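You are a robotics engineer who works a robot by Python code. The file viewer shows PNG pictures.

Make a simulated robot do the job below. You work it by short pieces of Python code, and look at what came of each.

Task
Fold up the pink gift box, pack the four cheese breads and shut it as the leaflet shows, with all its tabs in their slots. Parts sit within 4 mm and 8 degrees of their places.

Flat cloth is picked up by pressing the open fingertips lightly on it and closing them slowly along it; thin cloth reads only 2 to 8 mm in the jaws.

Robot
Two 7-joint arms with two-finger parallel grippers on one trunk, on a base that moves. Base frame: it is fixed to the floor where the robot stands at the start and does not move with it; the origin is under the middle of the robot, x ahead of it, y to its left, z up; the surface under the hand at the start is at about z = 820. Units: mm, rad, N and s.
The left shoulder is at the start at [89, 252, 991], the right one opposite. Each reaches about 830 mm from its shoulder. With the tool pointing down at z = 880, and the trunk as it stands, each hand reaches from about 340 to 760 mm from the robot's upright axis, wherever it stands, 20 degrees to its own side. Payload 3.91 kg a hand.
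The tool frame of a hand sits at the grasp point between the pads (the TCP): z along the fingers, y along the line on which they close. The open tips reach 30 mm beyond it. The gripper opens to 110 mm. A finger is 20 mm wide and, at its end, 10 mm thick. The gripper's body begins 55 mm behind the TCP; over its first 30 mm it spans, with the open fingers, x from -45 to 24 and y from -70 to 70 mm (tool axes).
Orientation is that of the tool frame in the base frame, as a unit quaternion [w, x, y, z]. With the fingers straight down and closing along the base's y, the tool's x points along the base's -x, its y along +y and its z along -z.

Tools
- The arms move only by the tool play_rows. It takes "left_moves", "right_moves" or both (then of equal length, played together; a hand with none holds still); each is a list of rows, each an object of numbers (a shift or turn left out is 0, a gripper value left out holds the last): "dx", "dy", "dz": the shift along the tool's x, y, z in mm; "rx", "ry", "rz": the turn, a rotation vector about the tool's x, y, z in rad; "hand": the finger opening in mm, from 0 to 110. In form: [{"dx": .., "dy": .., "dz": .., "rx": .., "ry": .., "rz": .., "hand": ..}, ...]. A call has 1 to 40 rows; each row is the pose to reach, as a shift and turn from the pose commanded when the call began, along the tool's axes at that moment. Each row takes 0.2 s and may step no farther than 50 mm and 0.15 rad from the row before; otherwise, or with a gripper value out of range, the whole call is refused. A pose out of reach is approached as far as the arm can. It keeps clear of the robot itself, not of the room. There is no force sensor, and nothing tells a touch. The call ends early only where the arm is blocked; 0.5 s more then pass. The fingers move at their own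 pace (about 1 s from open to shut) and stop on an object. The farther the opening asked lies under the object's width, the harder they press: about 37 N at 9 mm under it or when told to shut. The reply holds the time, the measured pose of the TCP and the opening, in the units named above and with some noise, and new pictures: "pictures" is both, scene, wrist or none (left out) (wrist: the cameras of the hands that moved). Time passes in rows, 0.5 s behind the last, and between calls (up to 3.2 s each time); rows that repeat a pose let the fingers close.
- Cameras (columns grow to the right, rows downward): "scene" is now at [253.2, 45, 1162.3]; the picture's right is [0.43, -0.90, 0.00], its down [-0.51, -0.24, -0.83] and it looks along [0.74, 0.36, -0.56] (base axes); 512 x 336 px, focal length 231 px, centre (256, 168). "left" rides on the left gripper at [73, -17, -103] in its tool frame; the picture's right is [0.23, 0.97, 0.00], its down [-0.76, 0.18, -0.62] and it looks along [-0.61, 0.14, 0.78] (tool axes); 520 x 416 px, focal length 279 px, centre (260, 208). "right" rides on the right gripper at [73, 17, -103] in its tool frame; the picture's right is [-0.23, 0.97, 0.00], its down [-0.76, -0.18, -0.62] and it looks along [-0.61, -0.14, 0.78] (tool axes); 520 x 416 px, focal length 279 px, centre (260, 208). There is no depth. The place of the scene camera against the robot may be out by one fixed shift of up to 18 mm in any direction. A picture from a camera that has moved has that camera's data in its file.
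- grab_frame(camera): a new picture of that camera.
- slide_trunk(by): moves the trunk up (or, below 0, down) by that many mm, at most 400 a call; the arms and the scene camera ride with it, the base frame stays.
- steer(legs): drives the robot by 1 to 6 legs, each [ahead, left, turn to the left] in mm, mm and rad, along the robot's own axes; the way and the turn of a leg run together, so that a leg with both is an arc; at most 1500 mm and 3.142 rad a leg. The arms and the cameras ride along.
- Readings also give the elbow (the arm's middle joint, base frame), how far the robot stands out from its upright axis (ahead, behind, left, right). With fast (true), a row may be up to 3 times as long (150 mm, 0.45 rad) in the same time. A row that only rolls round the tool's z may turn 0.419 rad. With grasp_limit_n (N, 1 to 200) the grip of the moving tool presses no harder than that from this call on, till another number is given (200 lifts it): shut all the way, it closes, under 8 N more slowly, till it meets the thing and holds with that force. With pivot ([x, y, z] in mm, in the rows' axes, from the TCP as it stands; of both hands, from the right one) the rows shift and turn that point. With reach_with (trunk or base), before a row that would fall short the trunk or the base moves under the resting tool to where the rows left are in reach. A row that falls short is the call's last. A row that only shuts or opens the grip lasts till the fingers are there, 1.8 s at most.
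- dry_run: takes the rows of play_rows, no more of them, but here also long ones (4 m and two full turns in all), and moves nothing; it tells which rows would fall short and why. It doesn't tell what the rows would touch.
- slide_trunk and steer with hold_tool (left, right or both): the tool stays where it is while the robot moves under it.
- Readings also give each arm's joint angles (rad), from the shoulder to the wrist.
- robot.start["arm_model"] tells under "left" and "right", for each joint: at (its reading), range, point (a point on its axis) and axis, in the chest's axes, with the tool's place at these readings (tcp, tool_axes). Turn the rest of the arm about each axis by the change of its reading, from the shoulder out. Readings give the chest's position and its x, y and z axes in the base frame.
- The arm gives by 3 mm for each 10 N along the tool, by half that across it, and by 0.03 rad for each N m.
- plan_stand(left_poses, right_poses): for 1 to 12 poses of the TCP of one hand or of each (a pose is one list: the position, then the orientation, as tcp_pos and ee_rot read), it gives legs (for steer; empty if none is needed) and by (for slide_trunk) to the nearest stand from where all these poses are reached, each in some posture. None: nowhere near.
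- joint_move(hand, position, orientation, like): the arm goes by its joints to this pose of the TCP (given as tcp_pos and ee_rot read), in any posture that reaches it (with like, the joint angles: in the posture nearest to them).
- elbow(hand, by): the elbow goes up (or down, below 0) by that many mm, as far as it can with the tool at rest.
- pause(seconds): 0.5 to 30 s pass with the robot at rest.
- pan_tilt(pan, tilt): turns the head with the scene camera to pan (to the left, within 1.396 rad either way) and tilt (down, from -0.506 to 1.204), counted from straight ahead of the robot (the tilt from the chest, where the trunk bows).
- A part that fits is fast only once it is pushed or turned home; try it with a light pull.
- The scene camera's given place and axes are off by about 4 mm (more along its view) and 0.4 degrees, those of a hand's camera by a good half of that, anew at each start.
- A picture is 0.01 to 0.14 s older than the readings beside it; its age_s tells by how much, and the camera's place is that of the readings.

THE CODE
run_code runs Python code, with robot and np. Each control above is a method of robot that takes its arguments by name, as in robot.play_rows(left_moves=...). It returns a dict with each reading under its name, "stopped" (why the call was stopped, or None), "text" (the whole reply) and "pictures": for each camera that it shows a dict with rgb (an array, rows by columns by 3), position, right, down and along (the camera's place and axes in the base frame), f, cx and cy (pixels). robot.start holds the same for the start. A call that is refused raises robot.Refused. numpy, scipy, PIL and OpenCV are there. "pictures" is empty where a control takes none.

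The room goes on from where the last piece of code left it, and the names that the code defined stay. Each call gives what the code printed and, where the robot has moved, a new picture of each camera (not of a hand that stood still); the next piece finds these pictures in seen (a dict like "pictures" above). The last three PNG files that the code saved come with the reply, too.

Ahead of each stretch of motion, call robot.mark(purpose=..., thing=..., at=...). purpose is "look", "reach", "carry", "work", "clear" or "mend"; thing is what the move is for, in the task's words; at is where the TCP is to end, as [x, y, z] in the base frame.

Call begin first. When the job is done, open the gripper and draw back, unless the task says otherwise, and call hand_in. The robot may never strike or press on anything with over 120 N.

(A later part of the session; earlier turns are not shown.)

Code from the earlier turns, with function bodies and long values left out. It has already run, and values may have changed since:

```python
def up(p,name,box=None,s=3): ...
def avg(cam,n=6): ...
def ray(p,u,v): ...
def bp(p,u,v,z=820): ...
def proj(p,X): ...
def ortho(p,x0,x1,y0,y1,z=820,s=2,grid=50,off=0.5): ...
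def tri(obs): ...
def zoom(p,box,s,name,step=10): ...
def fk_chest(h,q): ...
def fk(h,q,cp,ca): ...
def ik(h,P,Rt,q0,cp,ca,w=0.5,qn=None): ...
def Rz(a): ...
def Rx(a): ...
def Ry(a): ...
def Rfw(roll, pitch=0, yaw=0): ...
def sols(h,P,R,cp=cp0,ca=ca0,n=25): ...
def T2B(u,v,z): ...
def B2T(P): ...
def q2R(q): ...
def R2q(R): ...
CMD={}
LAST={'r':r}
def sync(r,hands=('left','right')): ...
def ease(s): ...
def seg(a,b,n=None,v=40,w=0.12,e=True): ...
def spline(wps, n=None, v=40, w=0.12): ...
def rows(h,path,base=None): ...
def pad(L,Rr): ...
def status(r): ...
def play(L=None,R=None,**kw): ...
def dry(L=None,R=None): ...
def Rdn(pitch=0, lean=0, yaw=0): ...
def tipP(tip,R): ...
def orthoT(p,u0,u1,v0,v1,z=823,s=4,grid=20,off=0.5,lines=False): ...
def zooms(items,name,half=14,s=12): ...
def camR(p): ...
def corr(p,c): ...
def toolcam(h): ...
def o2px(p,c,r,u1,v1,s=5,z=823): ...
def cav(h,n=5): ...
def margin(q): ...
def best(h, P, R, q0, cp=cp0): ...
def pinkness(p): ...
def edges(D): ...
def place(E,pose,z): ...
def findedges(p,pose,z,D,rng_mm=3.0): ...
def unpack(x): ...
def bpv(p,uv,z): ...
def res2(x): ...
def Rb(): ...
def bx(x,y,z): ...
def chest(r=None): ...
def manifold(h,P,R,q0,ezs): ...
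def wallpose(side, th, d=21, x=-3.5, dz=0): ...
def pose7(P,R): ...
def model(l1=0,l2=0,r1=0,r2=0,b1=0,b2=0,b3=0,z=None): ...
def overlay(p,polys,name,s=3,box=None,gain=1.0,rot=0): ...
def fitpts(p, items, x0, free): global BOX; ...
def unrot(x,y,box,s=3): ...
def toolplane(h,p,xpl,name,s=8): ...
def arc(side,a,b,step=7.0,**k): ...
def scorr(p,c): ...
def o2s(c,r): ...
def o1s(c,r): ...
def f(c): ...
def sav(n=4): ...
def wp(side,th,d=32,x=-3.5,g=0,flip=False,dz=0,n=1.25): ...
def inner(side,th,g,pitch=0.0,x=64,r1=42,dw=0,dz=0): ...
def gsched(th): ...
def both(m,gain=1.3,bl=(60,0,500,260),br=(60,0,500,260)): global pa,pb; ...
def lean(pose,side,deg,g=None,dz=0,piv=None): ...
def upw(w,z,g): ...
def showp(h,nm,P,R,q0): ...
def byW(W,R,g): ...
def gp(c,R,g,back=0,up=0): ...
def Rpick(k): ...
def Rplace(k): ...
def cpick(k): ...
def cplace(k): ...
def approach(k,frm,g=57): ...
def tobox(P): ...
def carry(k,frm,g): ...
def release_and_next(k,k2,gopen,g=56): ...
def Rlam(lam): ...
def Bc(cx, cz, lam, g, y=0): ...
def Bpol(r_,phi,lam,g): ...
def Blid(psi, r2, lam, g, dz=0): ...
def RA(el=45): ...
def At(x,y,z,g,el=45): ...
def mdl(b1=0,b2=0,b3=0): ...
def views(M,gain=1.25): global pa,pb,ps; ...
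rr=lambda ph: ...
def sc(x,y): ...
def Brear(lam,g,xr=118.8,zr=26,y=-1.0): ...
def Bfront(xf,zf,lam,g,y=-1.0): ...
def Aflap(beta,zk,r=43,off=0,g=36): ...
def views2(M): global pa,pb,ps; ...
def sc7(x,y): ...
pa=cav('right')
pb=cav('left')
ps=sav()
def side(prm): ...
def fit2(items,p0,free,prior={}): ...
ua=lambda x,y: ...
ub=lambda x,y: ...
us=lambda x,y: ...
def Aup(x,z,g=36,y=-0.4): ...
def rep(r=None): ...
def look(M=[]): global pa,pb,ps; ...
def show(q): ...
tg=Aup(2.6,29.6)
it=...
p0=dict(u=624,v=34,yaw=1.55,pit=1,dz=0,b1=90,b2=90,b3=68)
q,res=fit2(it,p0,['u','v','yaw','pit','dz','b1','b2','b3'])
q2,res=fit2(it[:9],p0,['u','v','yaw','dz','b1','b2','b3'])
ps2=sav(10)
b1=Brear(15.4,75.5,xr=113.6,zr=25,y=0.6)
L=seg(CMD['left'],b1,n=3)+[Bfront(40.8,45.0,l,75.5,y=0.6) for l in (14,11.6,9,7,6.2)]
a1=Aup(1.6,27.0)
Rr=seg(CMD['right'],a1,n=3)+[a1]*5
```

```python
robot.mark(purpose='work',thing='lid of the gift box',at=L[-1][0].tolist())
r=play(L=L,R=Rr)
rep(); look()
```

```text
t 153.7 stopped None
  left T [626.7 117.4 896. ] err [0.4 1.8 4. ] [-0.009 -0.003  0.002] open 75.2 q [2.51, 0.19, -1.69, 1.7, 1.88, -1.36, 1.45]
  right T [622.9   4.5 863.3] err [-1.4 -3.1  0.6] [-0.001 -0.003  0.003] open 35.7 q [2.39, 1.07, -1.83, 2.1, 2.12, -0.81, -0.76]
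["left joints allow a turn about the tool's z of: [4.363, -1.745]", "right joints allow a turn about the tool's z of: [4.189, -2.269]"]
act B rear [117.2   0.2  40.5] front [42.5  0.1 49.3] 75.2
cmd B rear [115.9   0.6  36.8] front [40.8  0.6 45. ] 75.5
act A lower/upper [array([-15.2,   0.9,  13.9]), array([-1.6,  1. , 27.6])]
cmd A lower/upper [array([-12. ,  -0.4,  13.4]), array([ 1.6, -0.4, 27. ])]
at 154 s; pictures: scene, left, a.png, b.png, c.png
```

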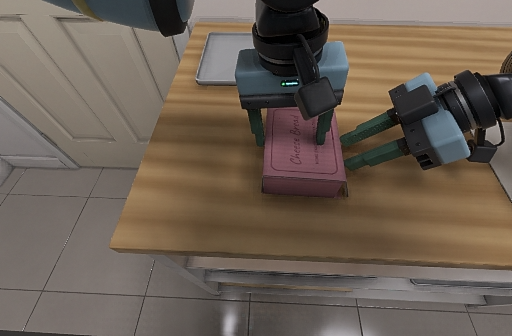

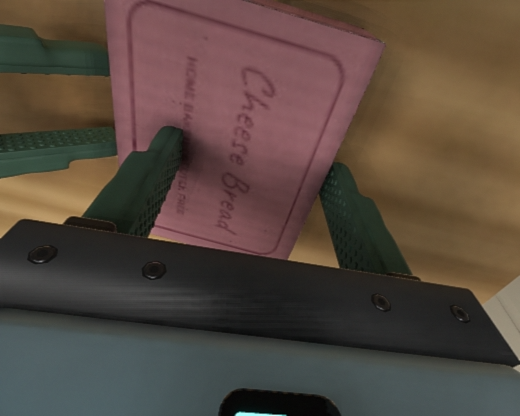

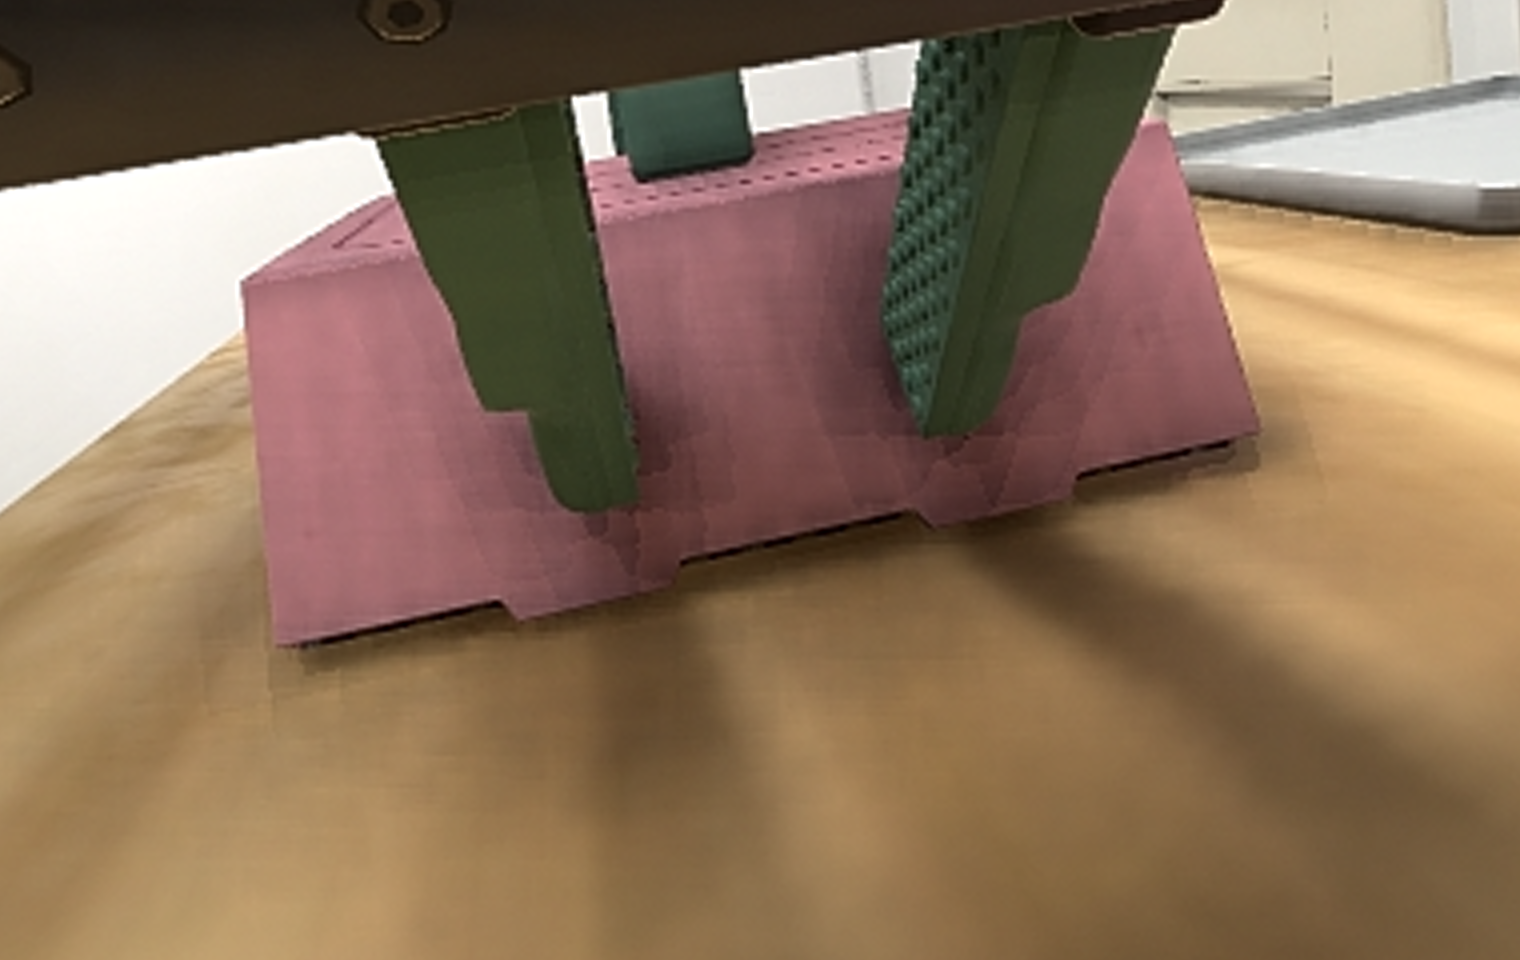

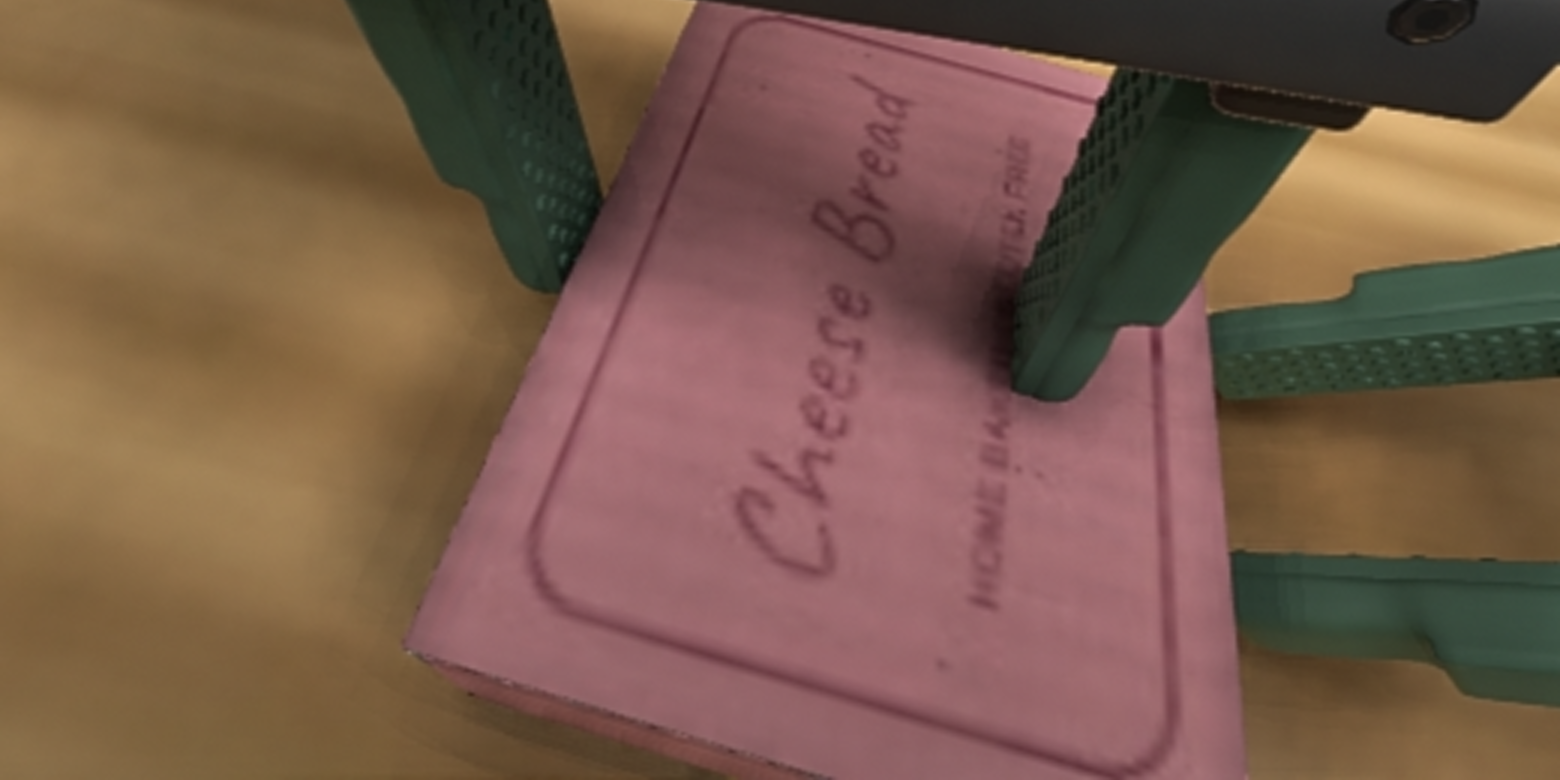

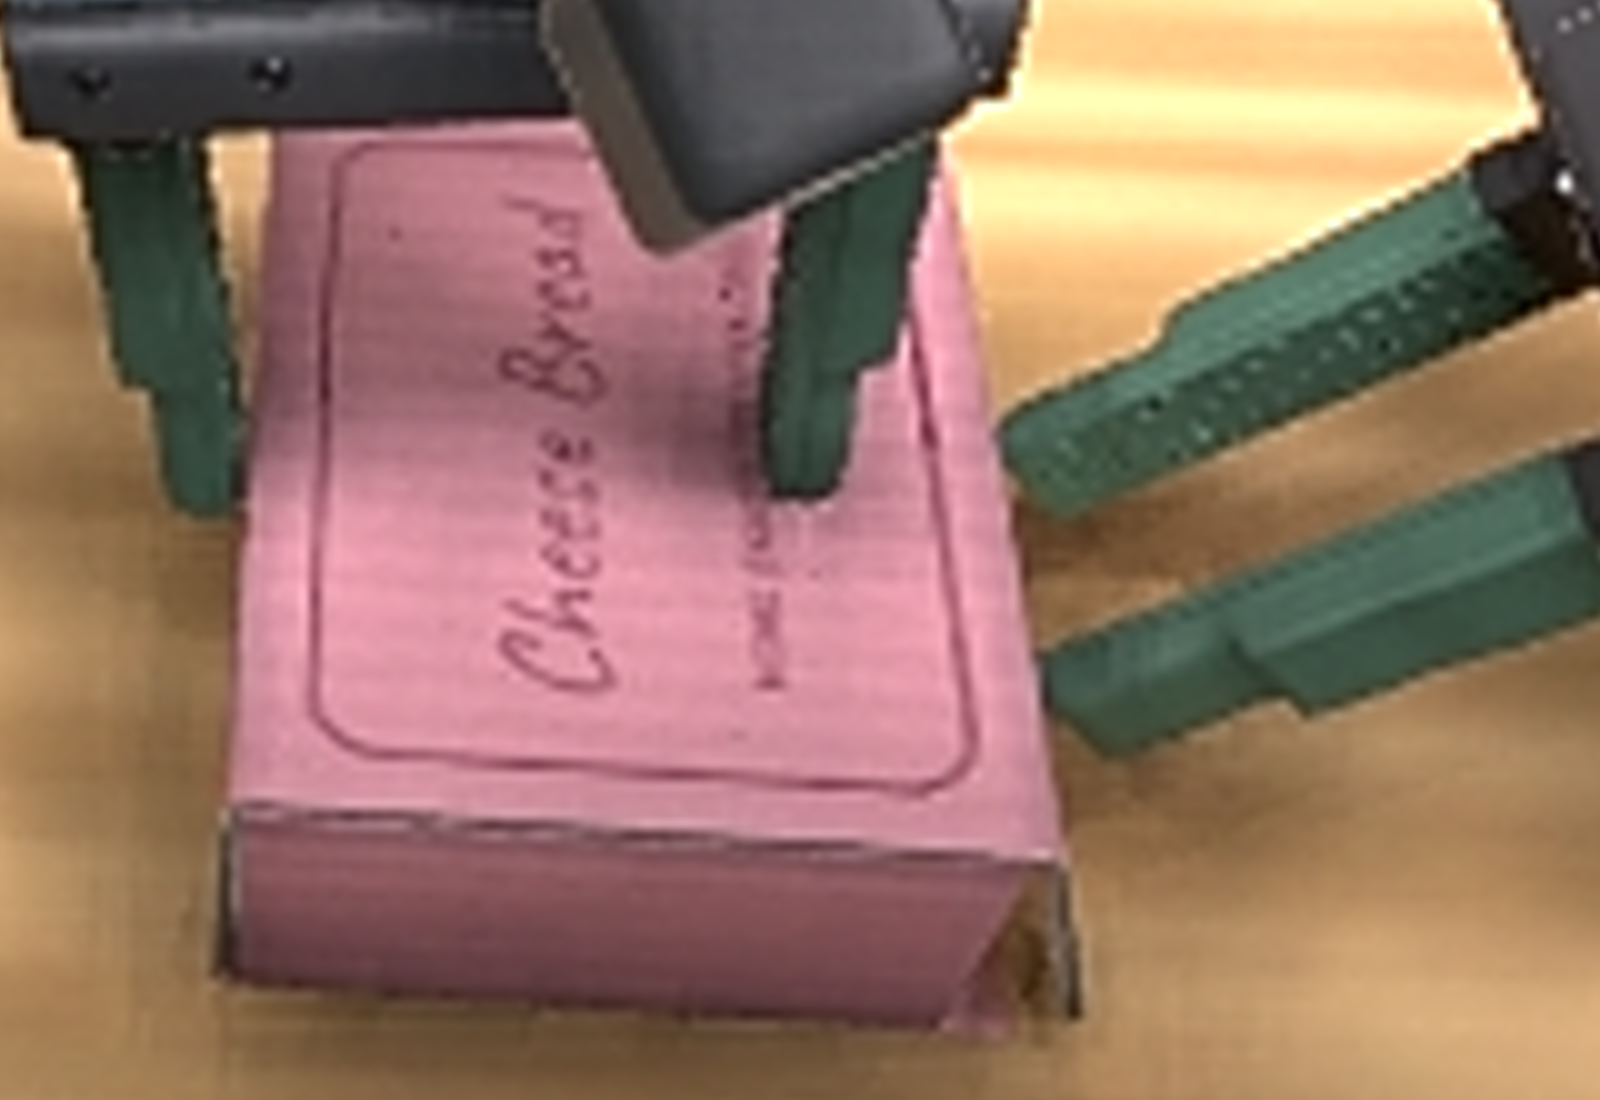

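```python
it=[('F+',ua(296,645),pa,.4),('F-',ua(1230,442),pa,.4),('E+',ua(277,646),pa,1),('E-',ua(1259,432),pa,1),('K+',ua(245,286),pa,.7),('K-',ua(1163,124),pa,.7),('R+',ua(384,200),pa,.7),('T+',ua(522,620),pa,.5),('T-',ua(1072,497),pa,.5),
('B+',us(224,975),ps,1),('R+',us(234,812),ps,1),('K+',us(1056,862),ps,1),('E+',us(1076,1015),ps,1),('F+',us(1010,1032),ps,1),('Wt+',us(1030,868),ps,1),('Wb+',us(942,1028),ps,1),('R+',ub(410,648+468),pb,.7)]
p0=dict(u=624,v=34,yaw=1.55,pit=0,dz=0,b1=90,b2=90,b3=70)
q,res=fit2(it,p0,['u','v','yaw','b1','b2','b3']); show(q); print(res.round(1))
q,res=fit2(it,p0,['u','v','yaw','pit','dz','b1','b2','b3']); show(q); print(res.round(1))
```

```text
{'u': 625.194, 'v': 34.597, 'yaw': 1.539, 'pit': 0, 'dz': 0, 'b1': 92.508, 'b2': 87.842, 'b3': 71.2}
{'F': [0.6, 0.0], 'B': [117.6, 0.0], 'R': [115.5, 48.8], 'K': [7.0, 48.1], 'E': [-7.9, 3.5], 'T': [-8.8, 0.7]}
[-0.8  0.7  0.1  0.2 -1.3  0.6 -0.3 -0.5  0.1  0.3 -1.7 -0.1 -0.4 -0.9  1.4  0.1 -0.9  0.2 -0.6  0.8  0.7 -0.   2.1  0.6  0.4  1.5  0.4  0.5  0.7  1.3 -0.1
  0.6  1.9  0. ]
{'u': 625.178, 'v': 34.547, 'yaw': 1.538, 'pit': -0.165, 'dz': 0.198, 'b1': 92.6, 'b2': 87.844, 'b3': 71.252}
{'F': [0.6, 0.2], 'B': [117.6, -0.1], 'R': [115.5, 48.6], 'K': [7.0, 48.1], 'E': [-7.9, 3.5], 'T': [-8.9, 0.7]}
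[-0.8  0.9  0.1  0.3 -1.2  0.6 -0.3 -0.6  0.1  0.3 -1.7 -0.1 -0.4 -1.   1.4  0.1 -0.9  0.2 -0.5  0.8  0.7  0.   2.1  0.6  0.4  1.5  0.4  0.4  0.6  1.2 -0.1
  0.6  1.9  0.1]
at 154 s; pictures: none, as the robot has not moved
```

```python
b1=Brear(6.8,75.5,xr=113.8,zr=40.0,y=0.6); b2=Brear(10.3,75.5,xr=113.5,zr=40.3,y=0.6)
L=seg(CMD['left'],b1,n=2,e=False)+seg(b1,b2,n=3,e=False)
a1=Aup(2.4,28.0); a2=Aup(3.6,31.8)
Rr=seg(CMD['right'],a1,n=2,e=False)+seg(a1,a2,n=3,e=False)
robot.mark(purpose='work',thing='front flap of the gift box',at=Rr[-1][0].tolist())
r=play(L=L,R=Rr)
rep(); look()
```

```text
t 155.0 stopped None
  left T [627.2 119.9 896.9] err [ 0.9  4.2 -1. ] [ 0.009  0.001 -0.004] open 76.4 q [2.49, 0.22, -1.67, 1.72, 1.88, -1.33, 1.45]
  right T [622.7   6.4 867.4] err [-1.7 -3.1 -0.1] [-0.003  0.001  0.002] open 35.7 q [2.4, 1.07, -1.82, 2.1, 2.13, -0.82, -0.75]
["left joints allow a turn about the tool's z of: [4.363, -1.745]", "right joints allow a turn about the tool's z of: [3.491, -2.269]"]
act B rear [118.5  -0.2  39.6] front [43.2  0.  52.5] 76.4
cmd B rear [113.5   0.6  40.3] front [39.2  0.6 53.8] 75.5
act A lower/upper [array([-13.3,   1.3,  18. ]), array([ 0.4,  1.3, 31.6])]
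cmd A lower/upper [array([-10. ,  -0.4,  18.2]), array([ 3.6, -0.4, 31.8])]
at 155 s; pictures: scene, right, left, a.png, b.png, c.png
```

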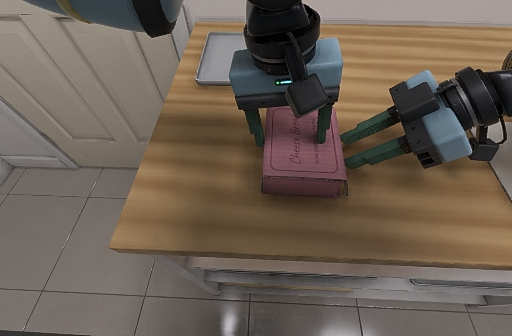

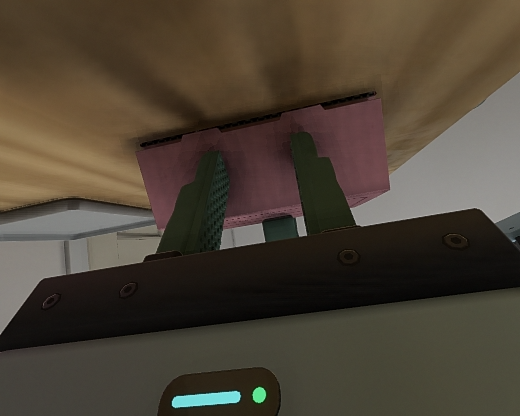

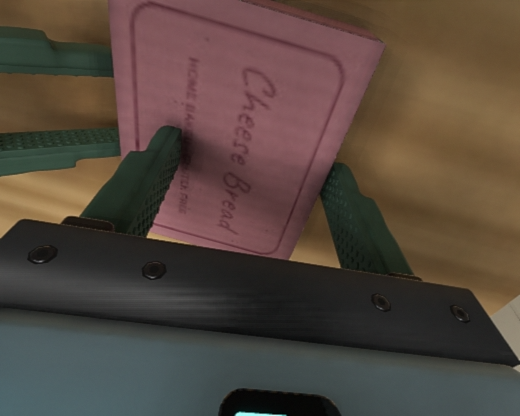

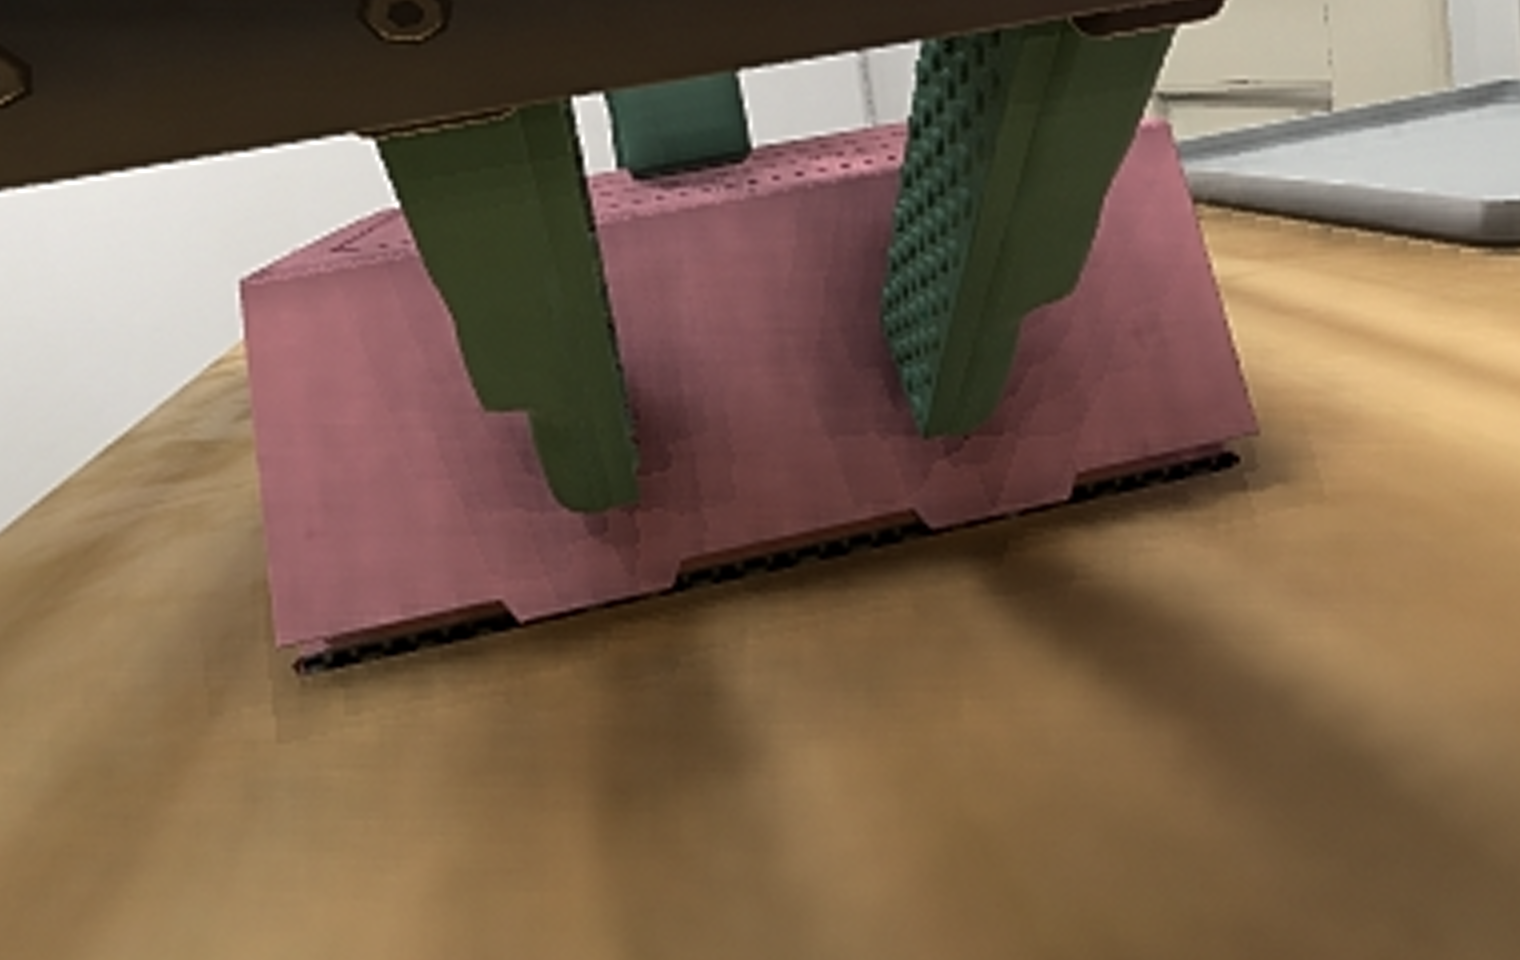

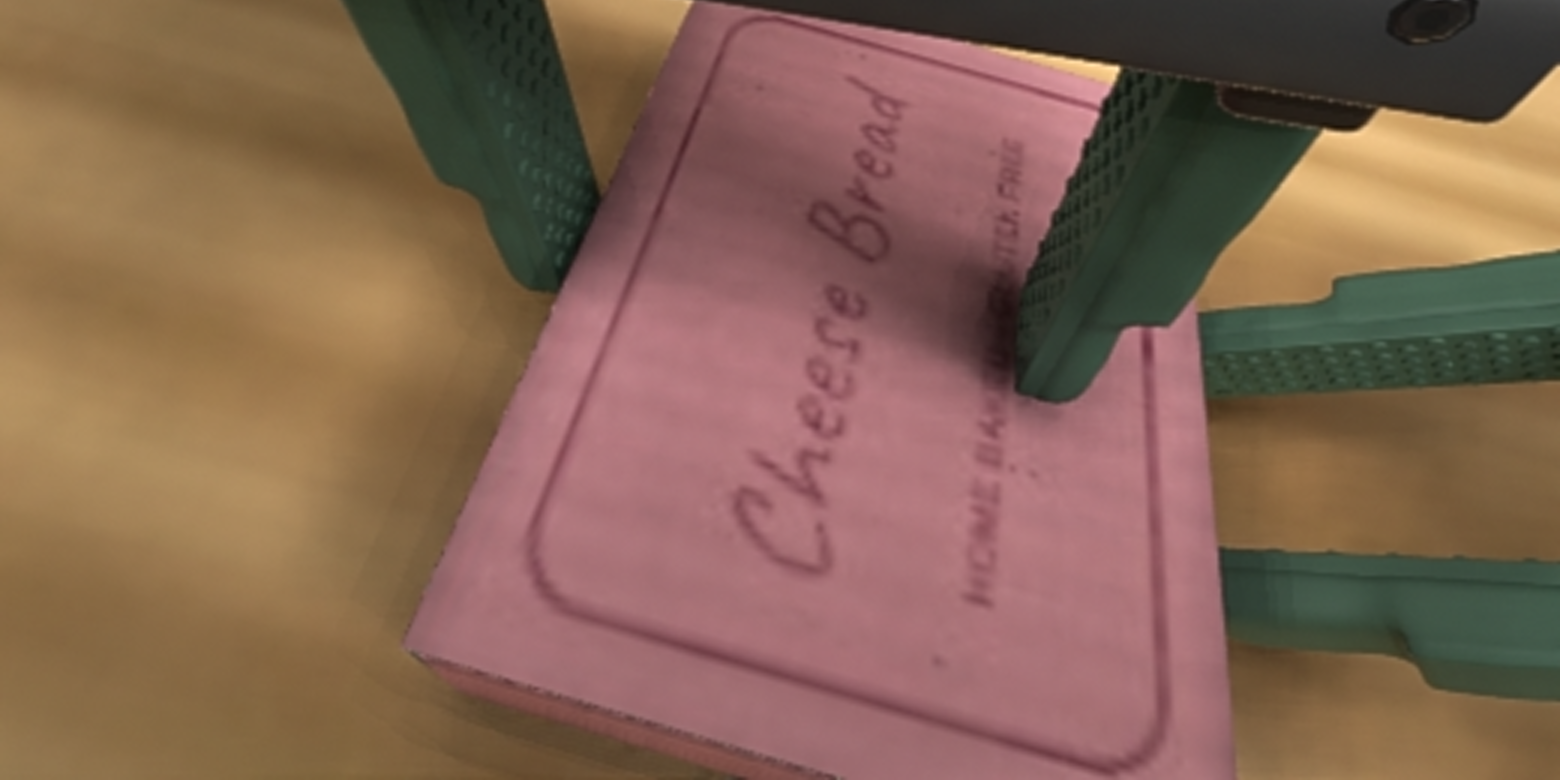

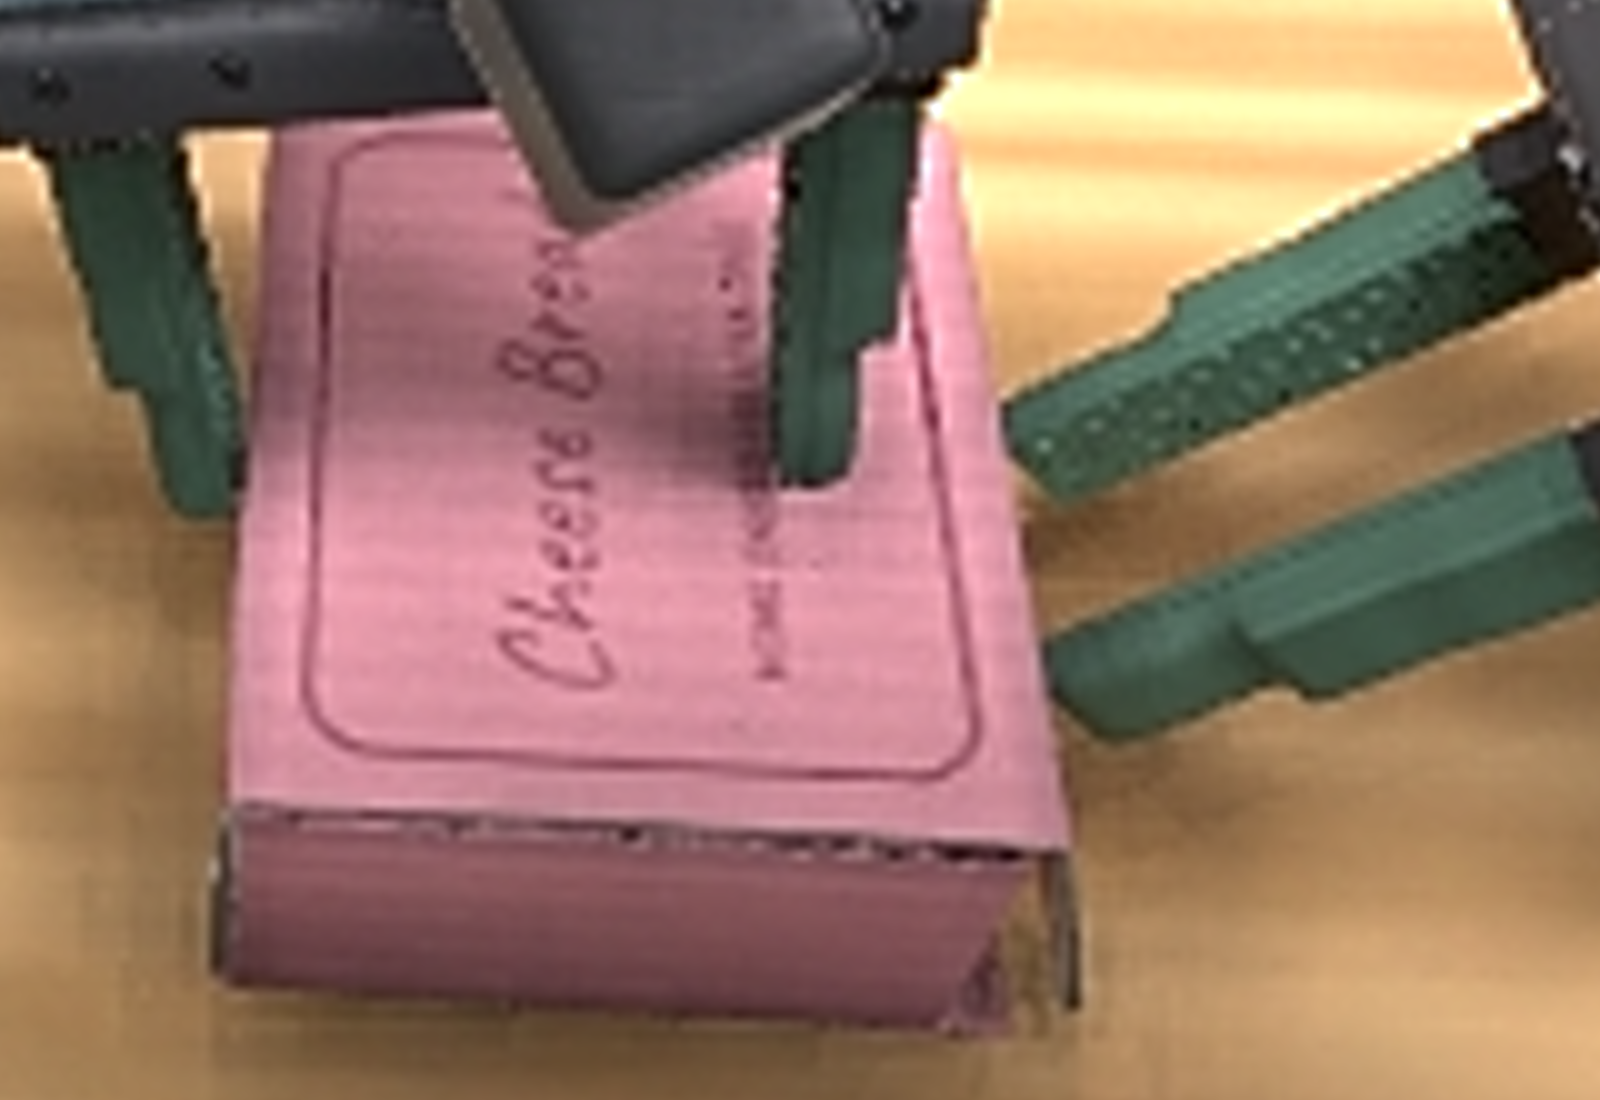

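```python
it=[('F+',ua(295,667),pa,1),('F-',ua(1239,458),pa,1),('E+',ua(278,647),pa,1),('E-',ua(1256,433),pa,1),('K+',ua(243,284),pa,.7),('K-',ua(1165,123),pa,.7),('R+',ua(386,214),pa,.7),('T+',ua(523,622),pa,.5),('T-',ua(1070,499),pa,.5),
('B+',us(222,975),ps,1),('R+',us(234,812),ps,1),('K+',us(1058,852),ps,1),('E+',us(1075,1003),ps,1),('F+',us(1008,1034),ps,1),('Wt+',us(1028,866),ps,1),('Wb+',us(940,1028),ps,1),('R+',ub(410,648+468),pb,.7)]
p0=dict(u=624,v=34,yaw=1.55,pit=0,dz=0,b1=90,b2=90,b3=70)
q,res=fit2(it,p0,['u','v','yaw','b1','b2','b3']); show(q); print(res.round(1))
q,res=fit2(it[:9],p0,['u','v','yaw','b1','b2','b3']); show(q); print(res.round(1))
q,res=fit2(it,p0,['u','v','yaw','pit','dz','b1','b2','b3']); show(q); print(res.round(1))
```

```text
{'u': 625.633, 'v': 34.069, 'yaw': 1.543, 'pit': 0, 'dz': 0, 'b1': 89.656, 'b2': 89.422, 'b3': 71.9}
{'F': [0.1, 0.0], 'B': [117.1, 0.0], 'R': [117.4, 48.8], 'K': [8.9, 50.5], 'E': [-6.4, 6.1], 'T': [-7.4, 3.3]}
[-1.9  0.4  1.3 -0.  -0.5  0.2  0.2  0.2  0.2 -0.5 -0.3 -0.4  0.6 -0.3  1.7  0.2 -0.8  0.6  0.1  1.  -0.6  0.1  1.2  0.4  0.2  1.7  1.1  0.2  1.5  1.4  0.6
  0.5 -0.   1.4]
{'u': 625.44, 'v': 32.998, 'yaw': 1.539, 'pit': 0, 'dz': 0, 'b1': 88.301, 'b2': 90.799, 'b3': 71.777}
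{'F': [-1.0, 0.0], 'B': [116.0, 0.0], 'R': [117.5, 48.8], 'K': [9.0, 50.5], 'E': [-6.4, 6.1], 'T': [-7.4, 3.2]}
[-1.2 -0.4  0.3 -0.8 -0.3  0.3  0.2 -0.1  0.3 -0.5 -0.2 -0.5  0.3 -0.2  1.9  0.2 -0.7  0.5]
{'u': 625.623, 'v': 33.998, 'yaw': 1.543, 'pit': -0.204, 'dz': 0.076, 'b1': 89.74, 'b2': 89.366, 'b3': 72.026}
{'F': [0.0, 0.1], 'B': [117.0, -0.3], 'R': [117.4, 48.5], 'K': [8.9, 50.5], 'E': [-6.4, 6.1], 'T': [-7.4, 3.3]}
[-1.8  0.5  1.3  0.  -0.5  0.2  0.2  0.2  0.2 -0.5 -0.2 -0.4  0.5 -0.5  1.8  0.2 -0.8  0.6  0.1  1.1 -0.6  0.2  1.1  0.4  0.2  1.7  1.1  0.1  1.4  1.4  0.6
  0.5 -0.1  1.4]
at 155 s; pictures: none, as the robot has not moved
```

```python
b2=Brear(11.1,75.5,xr=113.5,zr=40.3,y=0.6)
L=seg(CMD['left'],b2,n=2,e=False)+[b2]*3
Rr=[Aup(4.4,32.4),Aup(6,32.8),Aup(8,32.9),Aup(10,32.9),Aup(11.2,32.9)]
robot.mark(purpose='work',thing='front flap of the gift box',at=Rr[-1][0].tolist())
r=play(L=L,R=Rr)
rep(); look()
```

```text
t 156.3 stopped None
  left T [625.8 118.2 899.5] err [-0.5  2.   1.2] [ 0.015 -0.002  0.001] open 76.5 q [2.49, 0.23, -1.66, 1.73, 1.87, -1.33, 1.45]
  right T [624.9  13.4 869.3] err [ 0.3 -3.7  0.7] [-0.006 -0.001  0.002] open 35.7 q [2.4, 1.05, -1.82, 2.11, 2.12, -0.81, -0.73]
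["left joints allow a turn about the tool's z of: [4.363, -1.92]", "right joints allow a turn about the tool's z of: [3.491, -2.443]"]
act B rear [116.5   1.1  41.9] front [41.3  1.1 55.5] 76.5
cmd B rear [113.5   0.6  40.3] front [39.4  0.6 54.8] 75.5
act A lower/upper [array([-6.3, -0.8, 19.9]), array([ 7.4, -0.7, 33.5])]
cmd A lower/upper [array([-2.4, -0.4, 19.3]), array([11.2, -0.4, 32.9])]
at 156 s; pictures: scene, right, a.png, b.png, c.png
```

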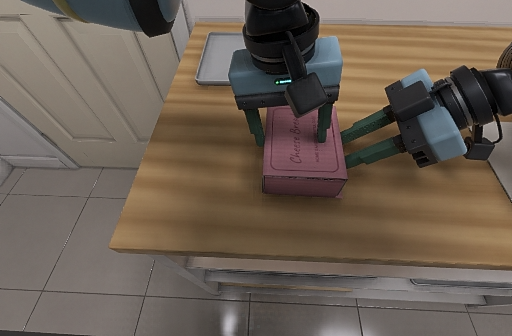

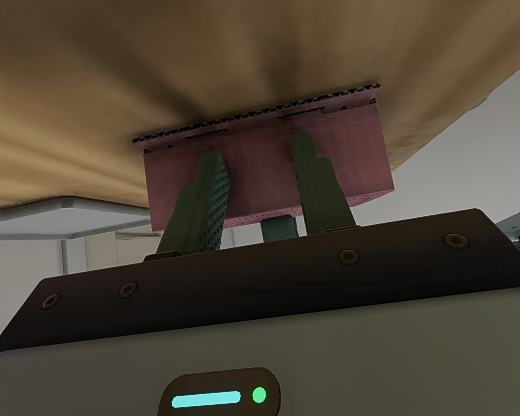

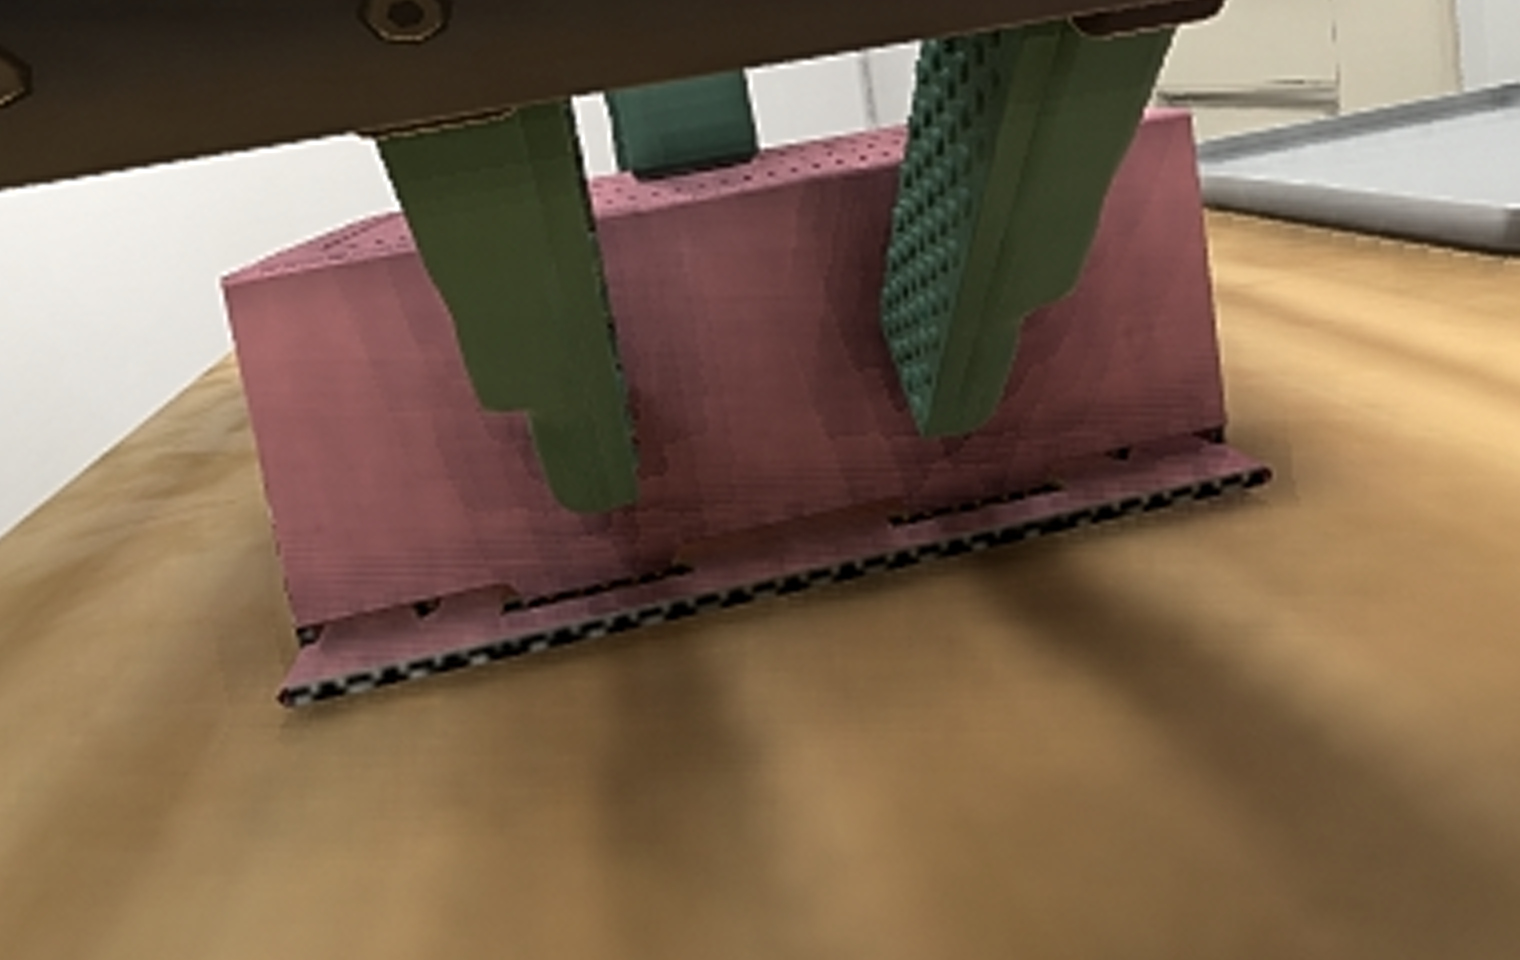

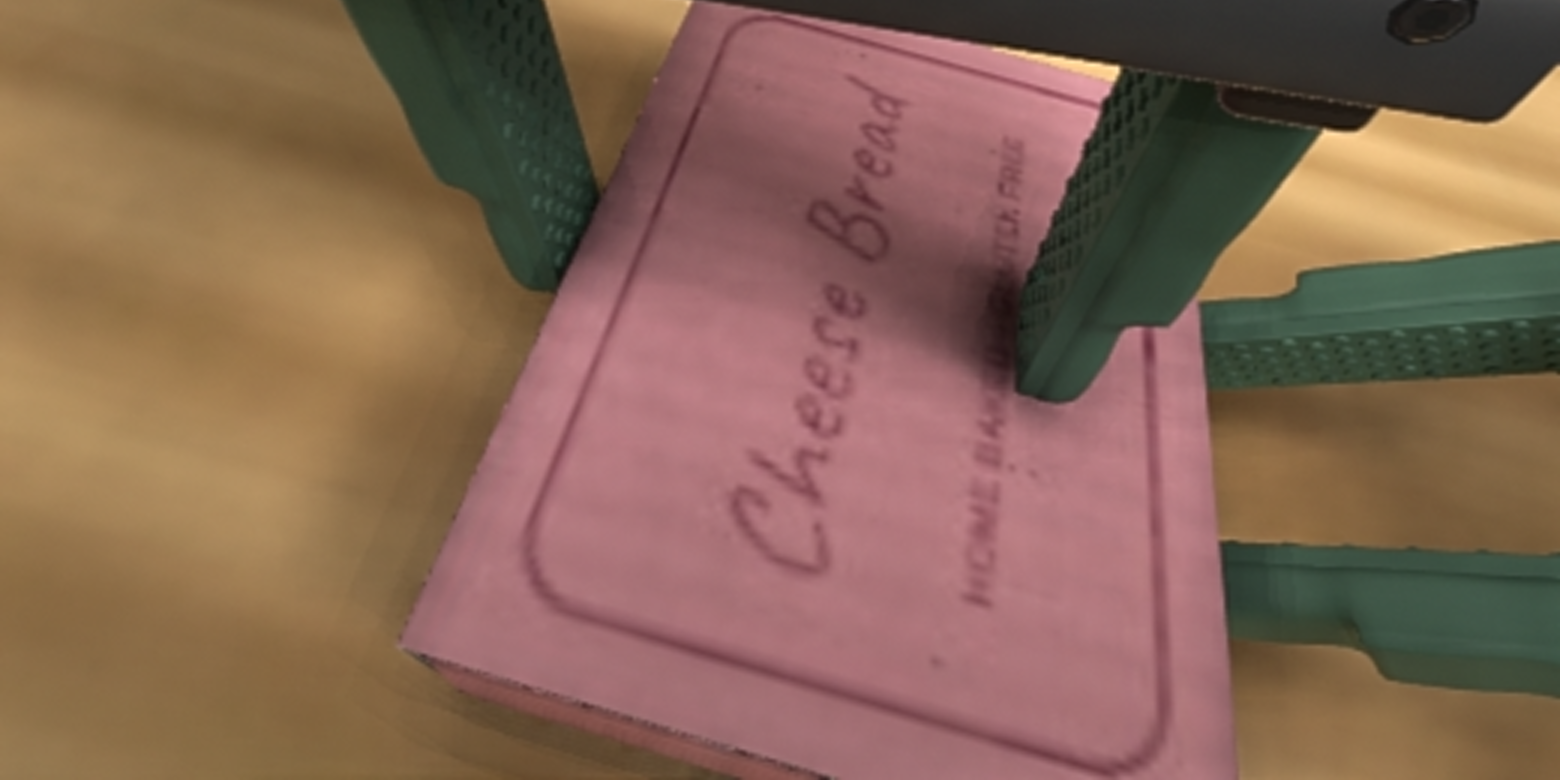

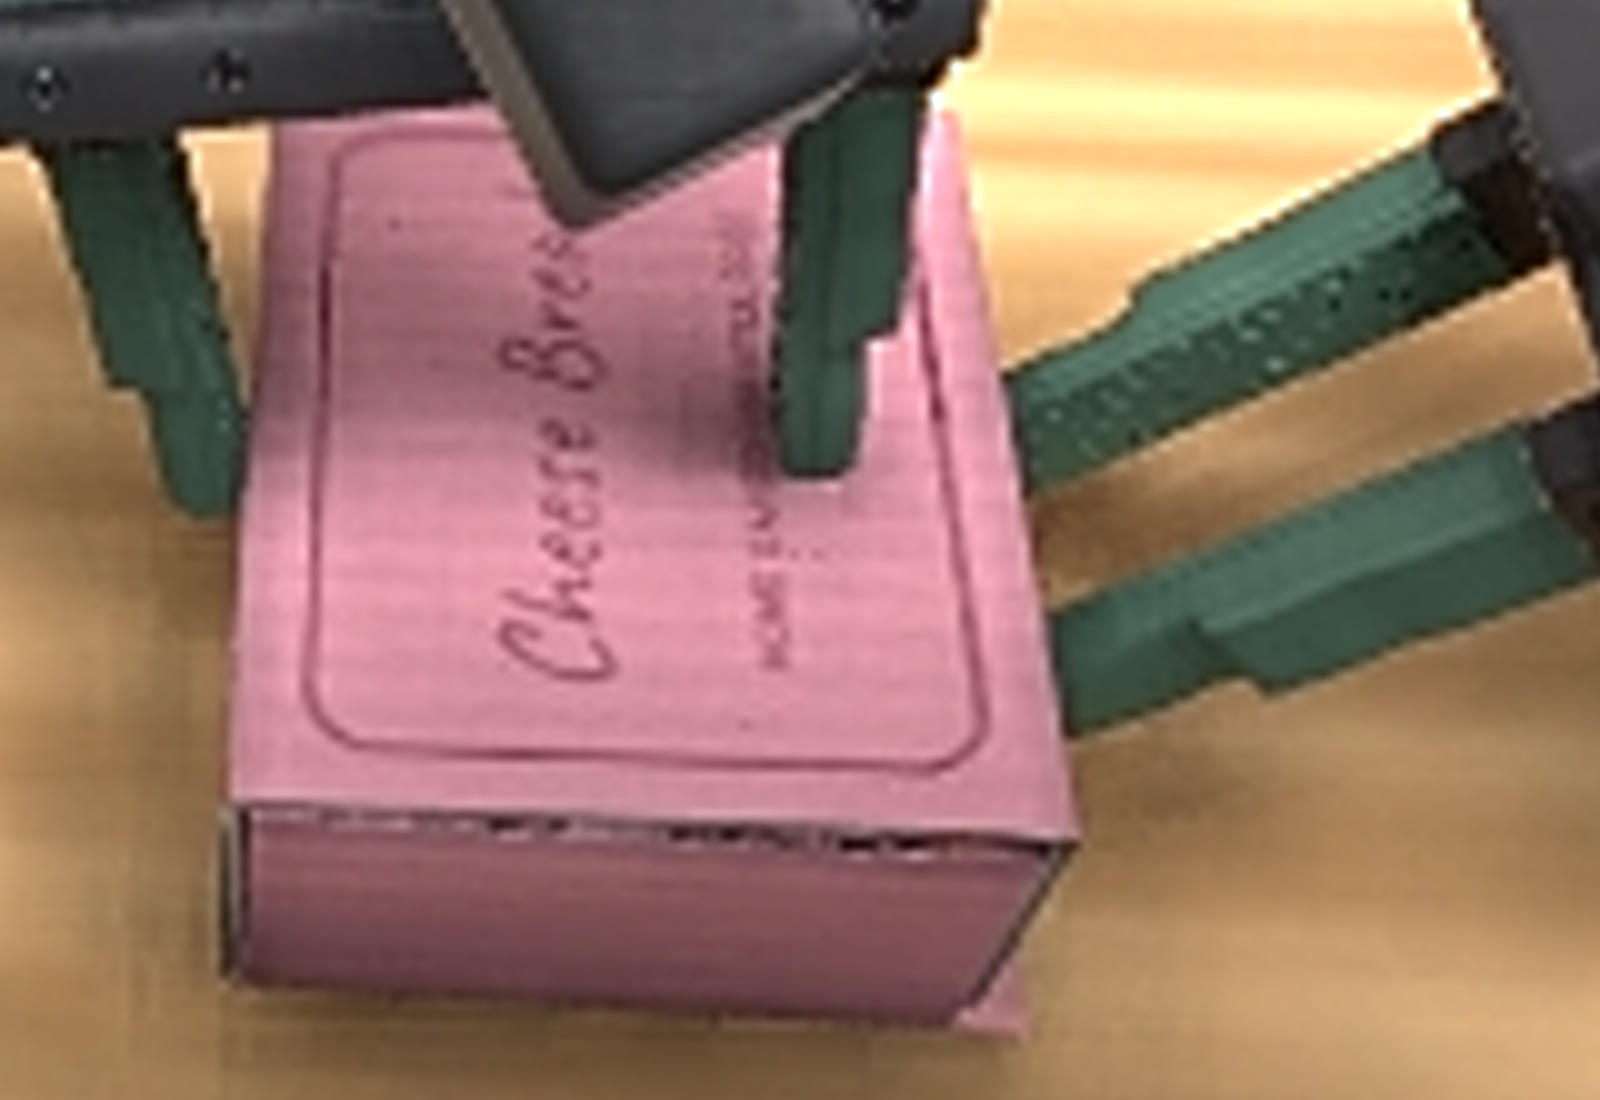

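```python
it=[('F+',ua(279,698),pa,1),('F-',ua(1272,473),pa,1),('E+',ua(297,628),pa,1),('E-',ua(1225,426),pa,1),('K+',ua(225,283),pa,.7),('K-',ua(1190,114),pa,.7),('R+',ua(382,216),pa,.5),
('B+',us(230,975),ps,1),('R+',us(234,806),ps,1),('K+',us(1074,842),ps,1),('E+',us(975,1005),ps,1),('F+',us(1024,1034),ps,1),('Wb+',us(955,1026),ps,1),('R+',ub(404,646+468),pb,.7)]
p0=dict(u=624,v=34,yaw=1.55,pit=0,dz=0,b1=90,b2=90,b3=90)
q,res=fit2(it,p0,['u','v','yaw','pit','dz','b1','b2','b3']); show(q); print(res.round(1))
q,res=fit2(it[:7],p0,['u','v','yaw','b1','b2','b3']); show(q); print(res.round(1))
pa=cav('right',10)
overlay(pa,[],'a.png',rot=2,s=11,box=(255,78,390,135),gain=2.8)
overlay(pa,[],'b.png',rot=2,s=11,box=(125,115,260,165),gain=2.8)
```

```text
{'u': 625.048, 'v': 32.187, 'yaw': 1.54, 'pit': -0.375, 'dz': 2.022, 'b1': 88.935, 'b2': 89.609, 'b3': 91.944}
{'F': [-1.8, 2.0], 'B': [115.2, 1.3], 'R': [116.4, 50.0], 'K': [8.0, 53.5], 'E': [8.1, 6.5], 'T': [8.1, 3.5]}
[-1.3  0.4  0.7 -0.4  0.1  0.4 -0.4  0.4  0.8 -0.6 -0.6 -0.3  0.5 -0.4  0.4  0.8  0.   0.3  1.   0.6  0.1  1.   1.1 -0.1  0.7  0.5  0.8  0.9]
{'u': 624.844, 'v': 33.714, 'yaw': 1.534, 'pit': 0, 'dz': 0, 'b1': 88.51, 'b2': 89.077, 'b3': 90.732}
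{'F': [-0.3, 0.0], 'B': [116.7, 0.0], 'R': [118.0, 48.8], 'K': [9.6, 53.4], 'E': [8.2, 6.4], 'T': [8.1, 3.4]}
[-2.6 -1.4  1.9 -3.1  0.2  0.6 -0.4  0.   0.2 -0.4  0.3 -0.5 -0.1 -0.9]
at 156 s; pictures: a.png, b.png
```

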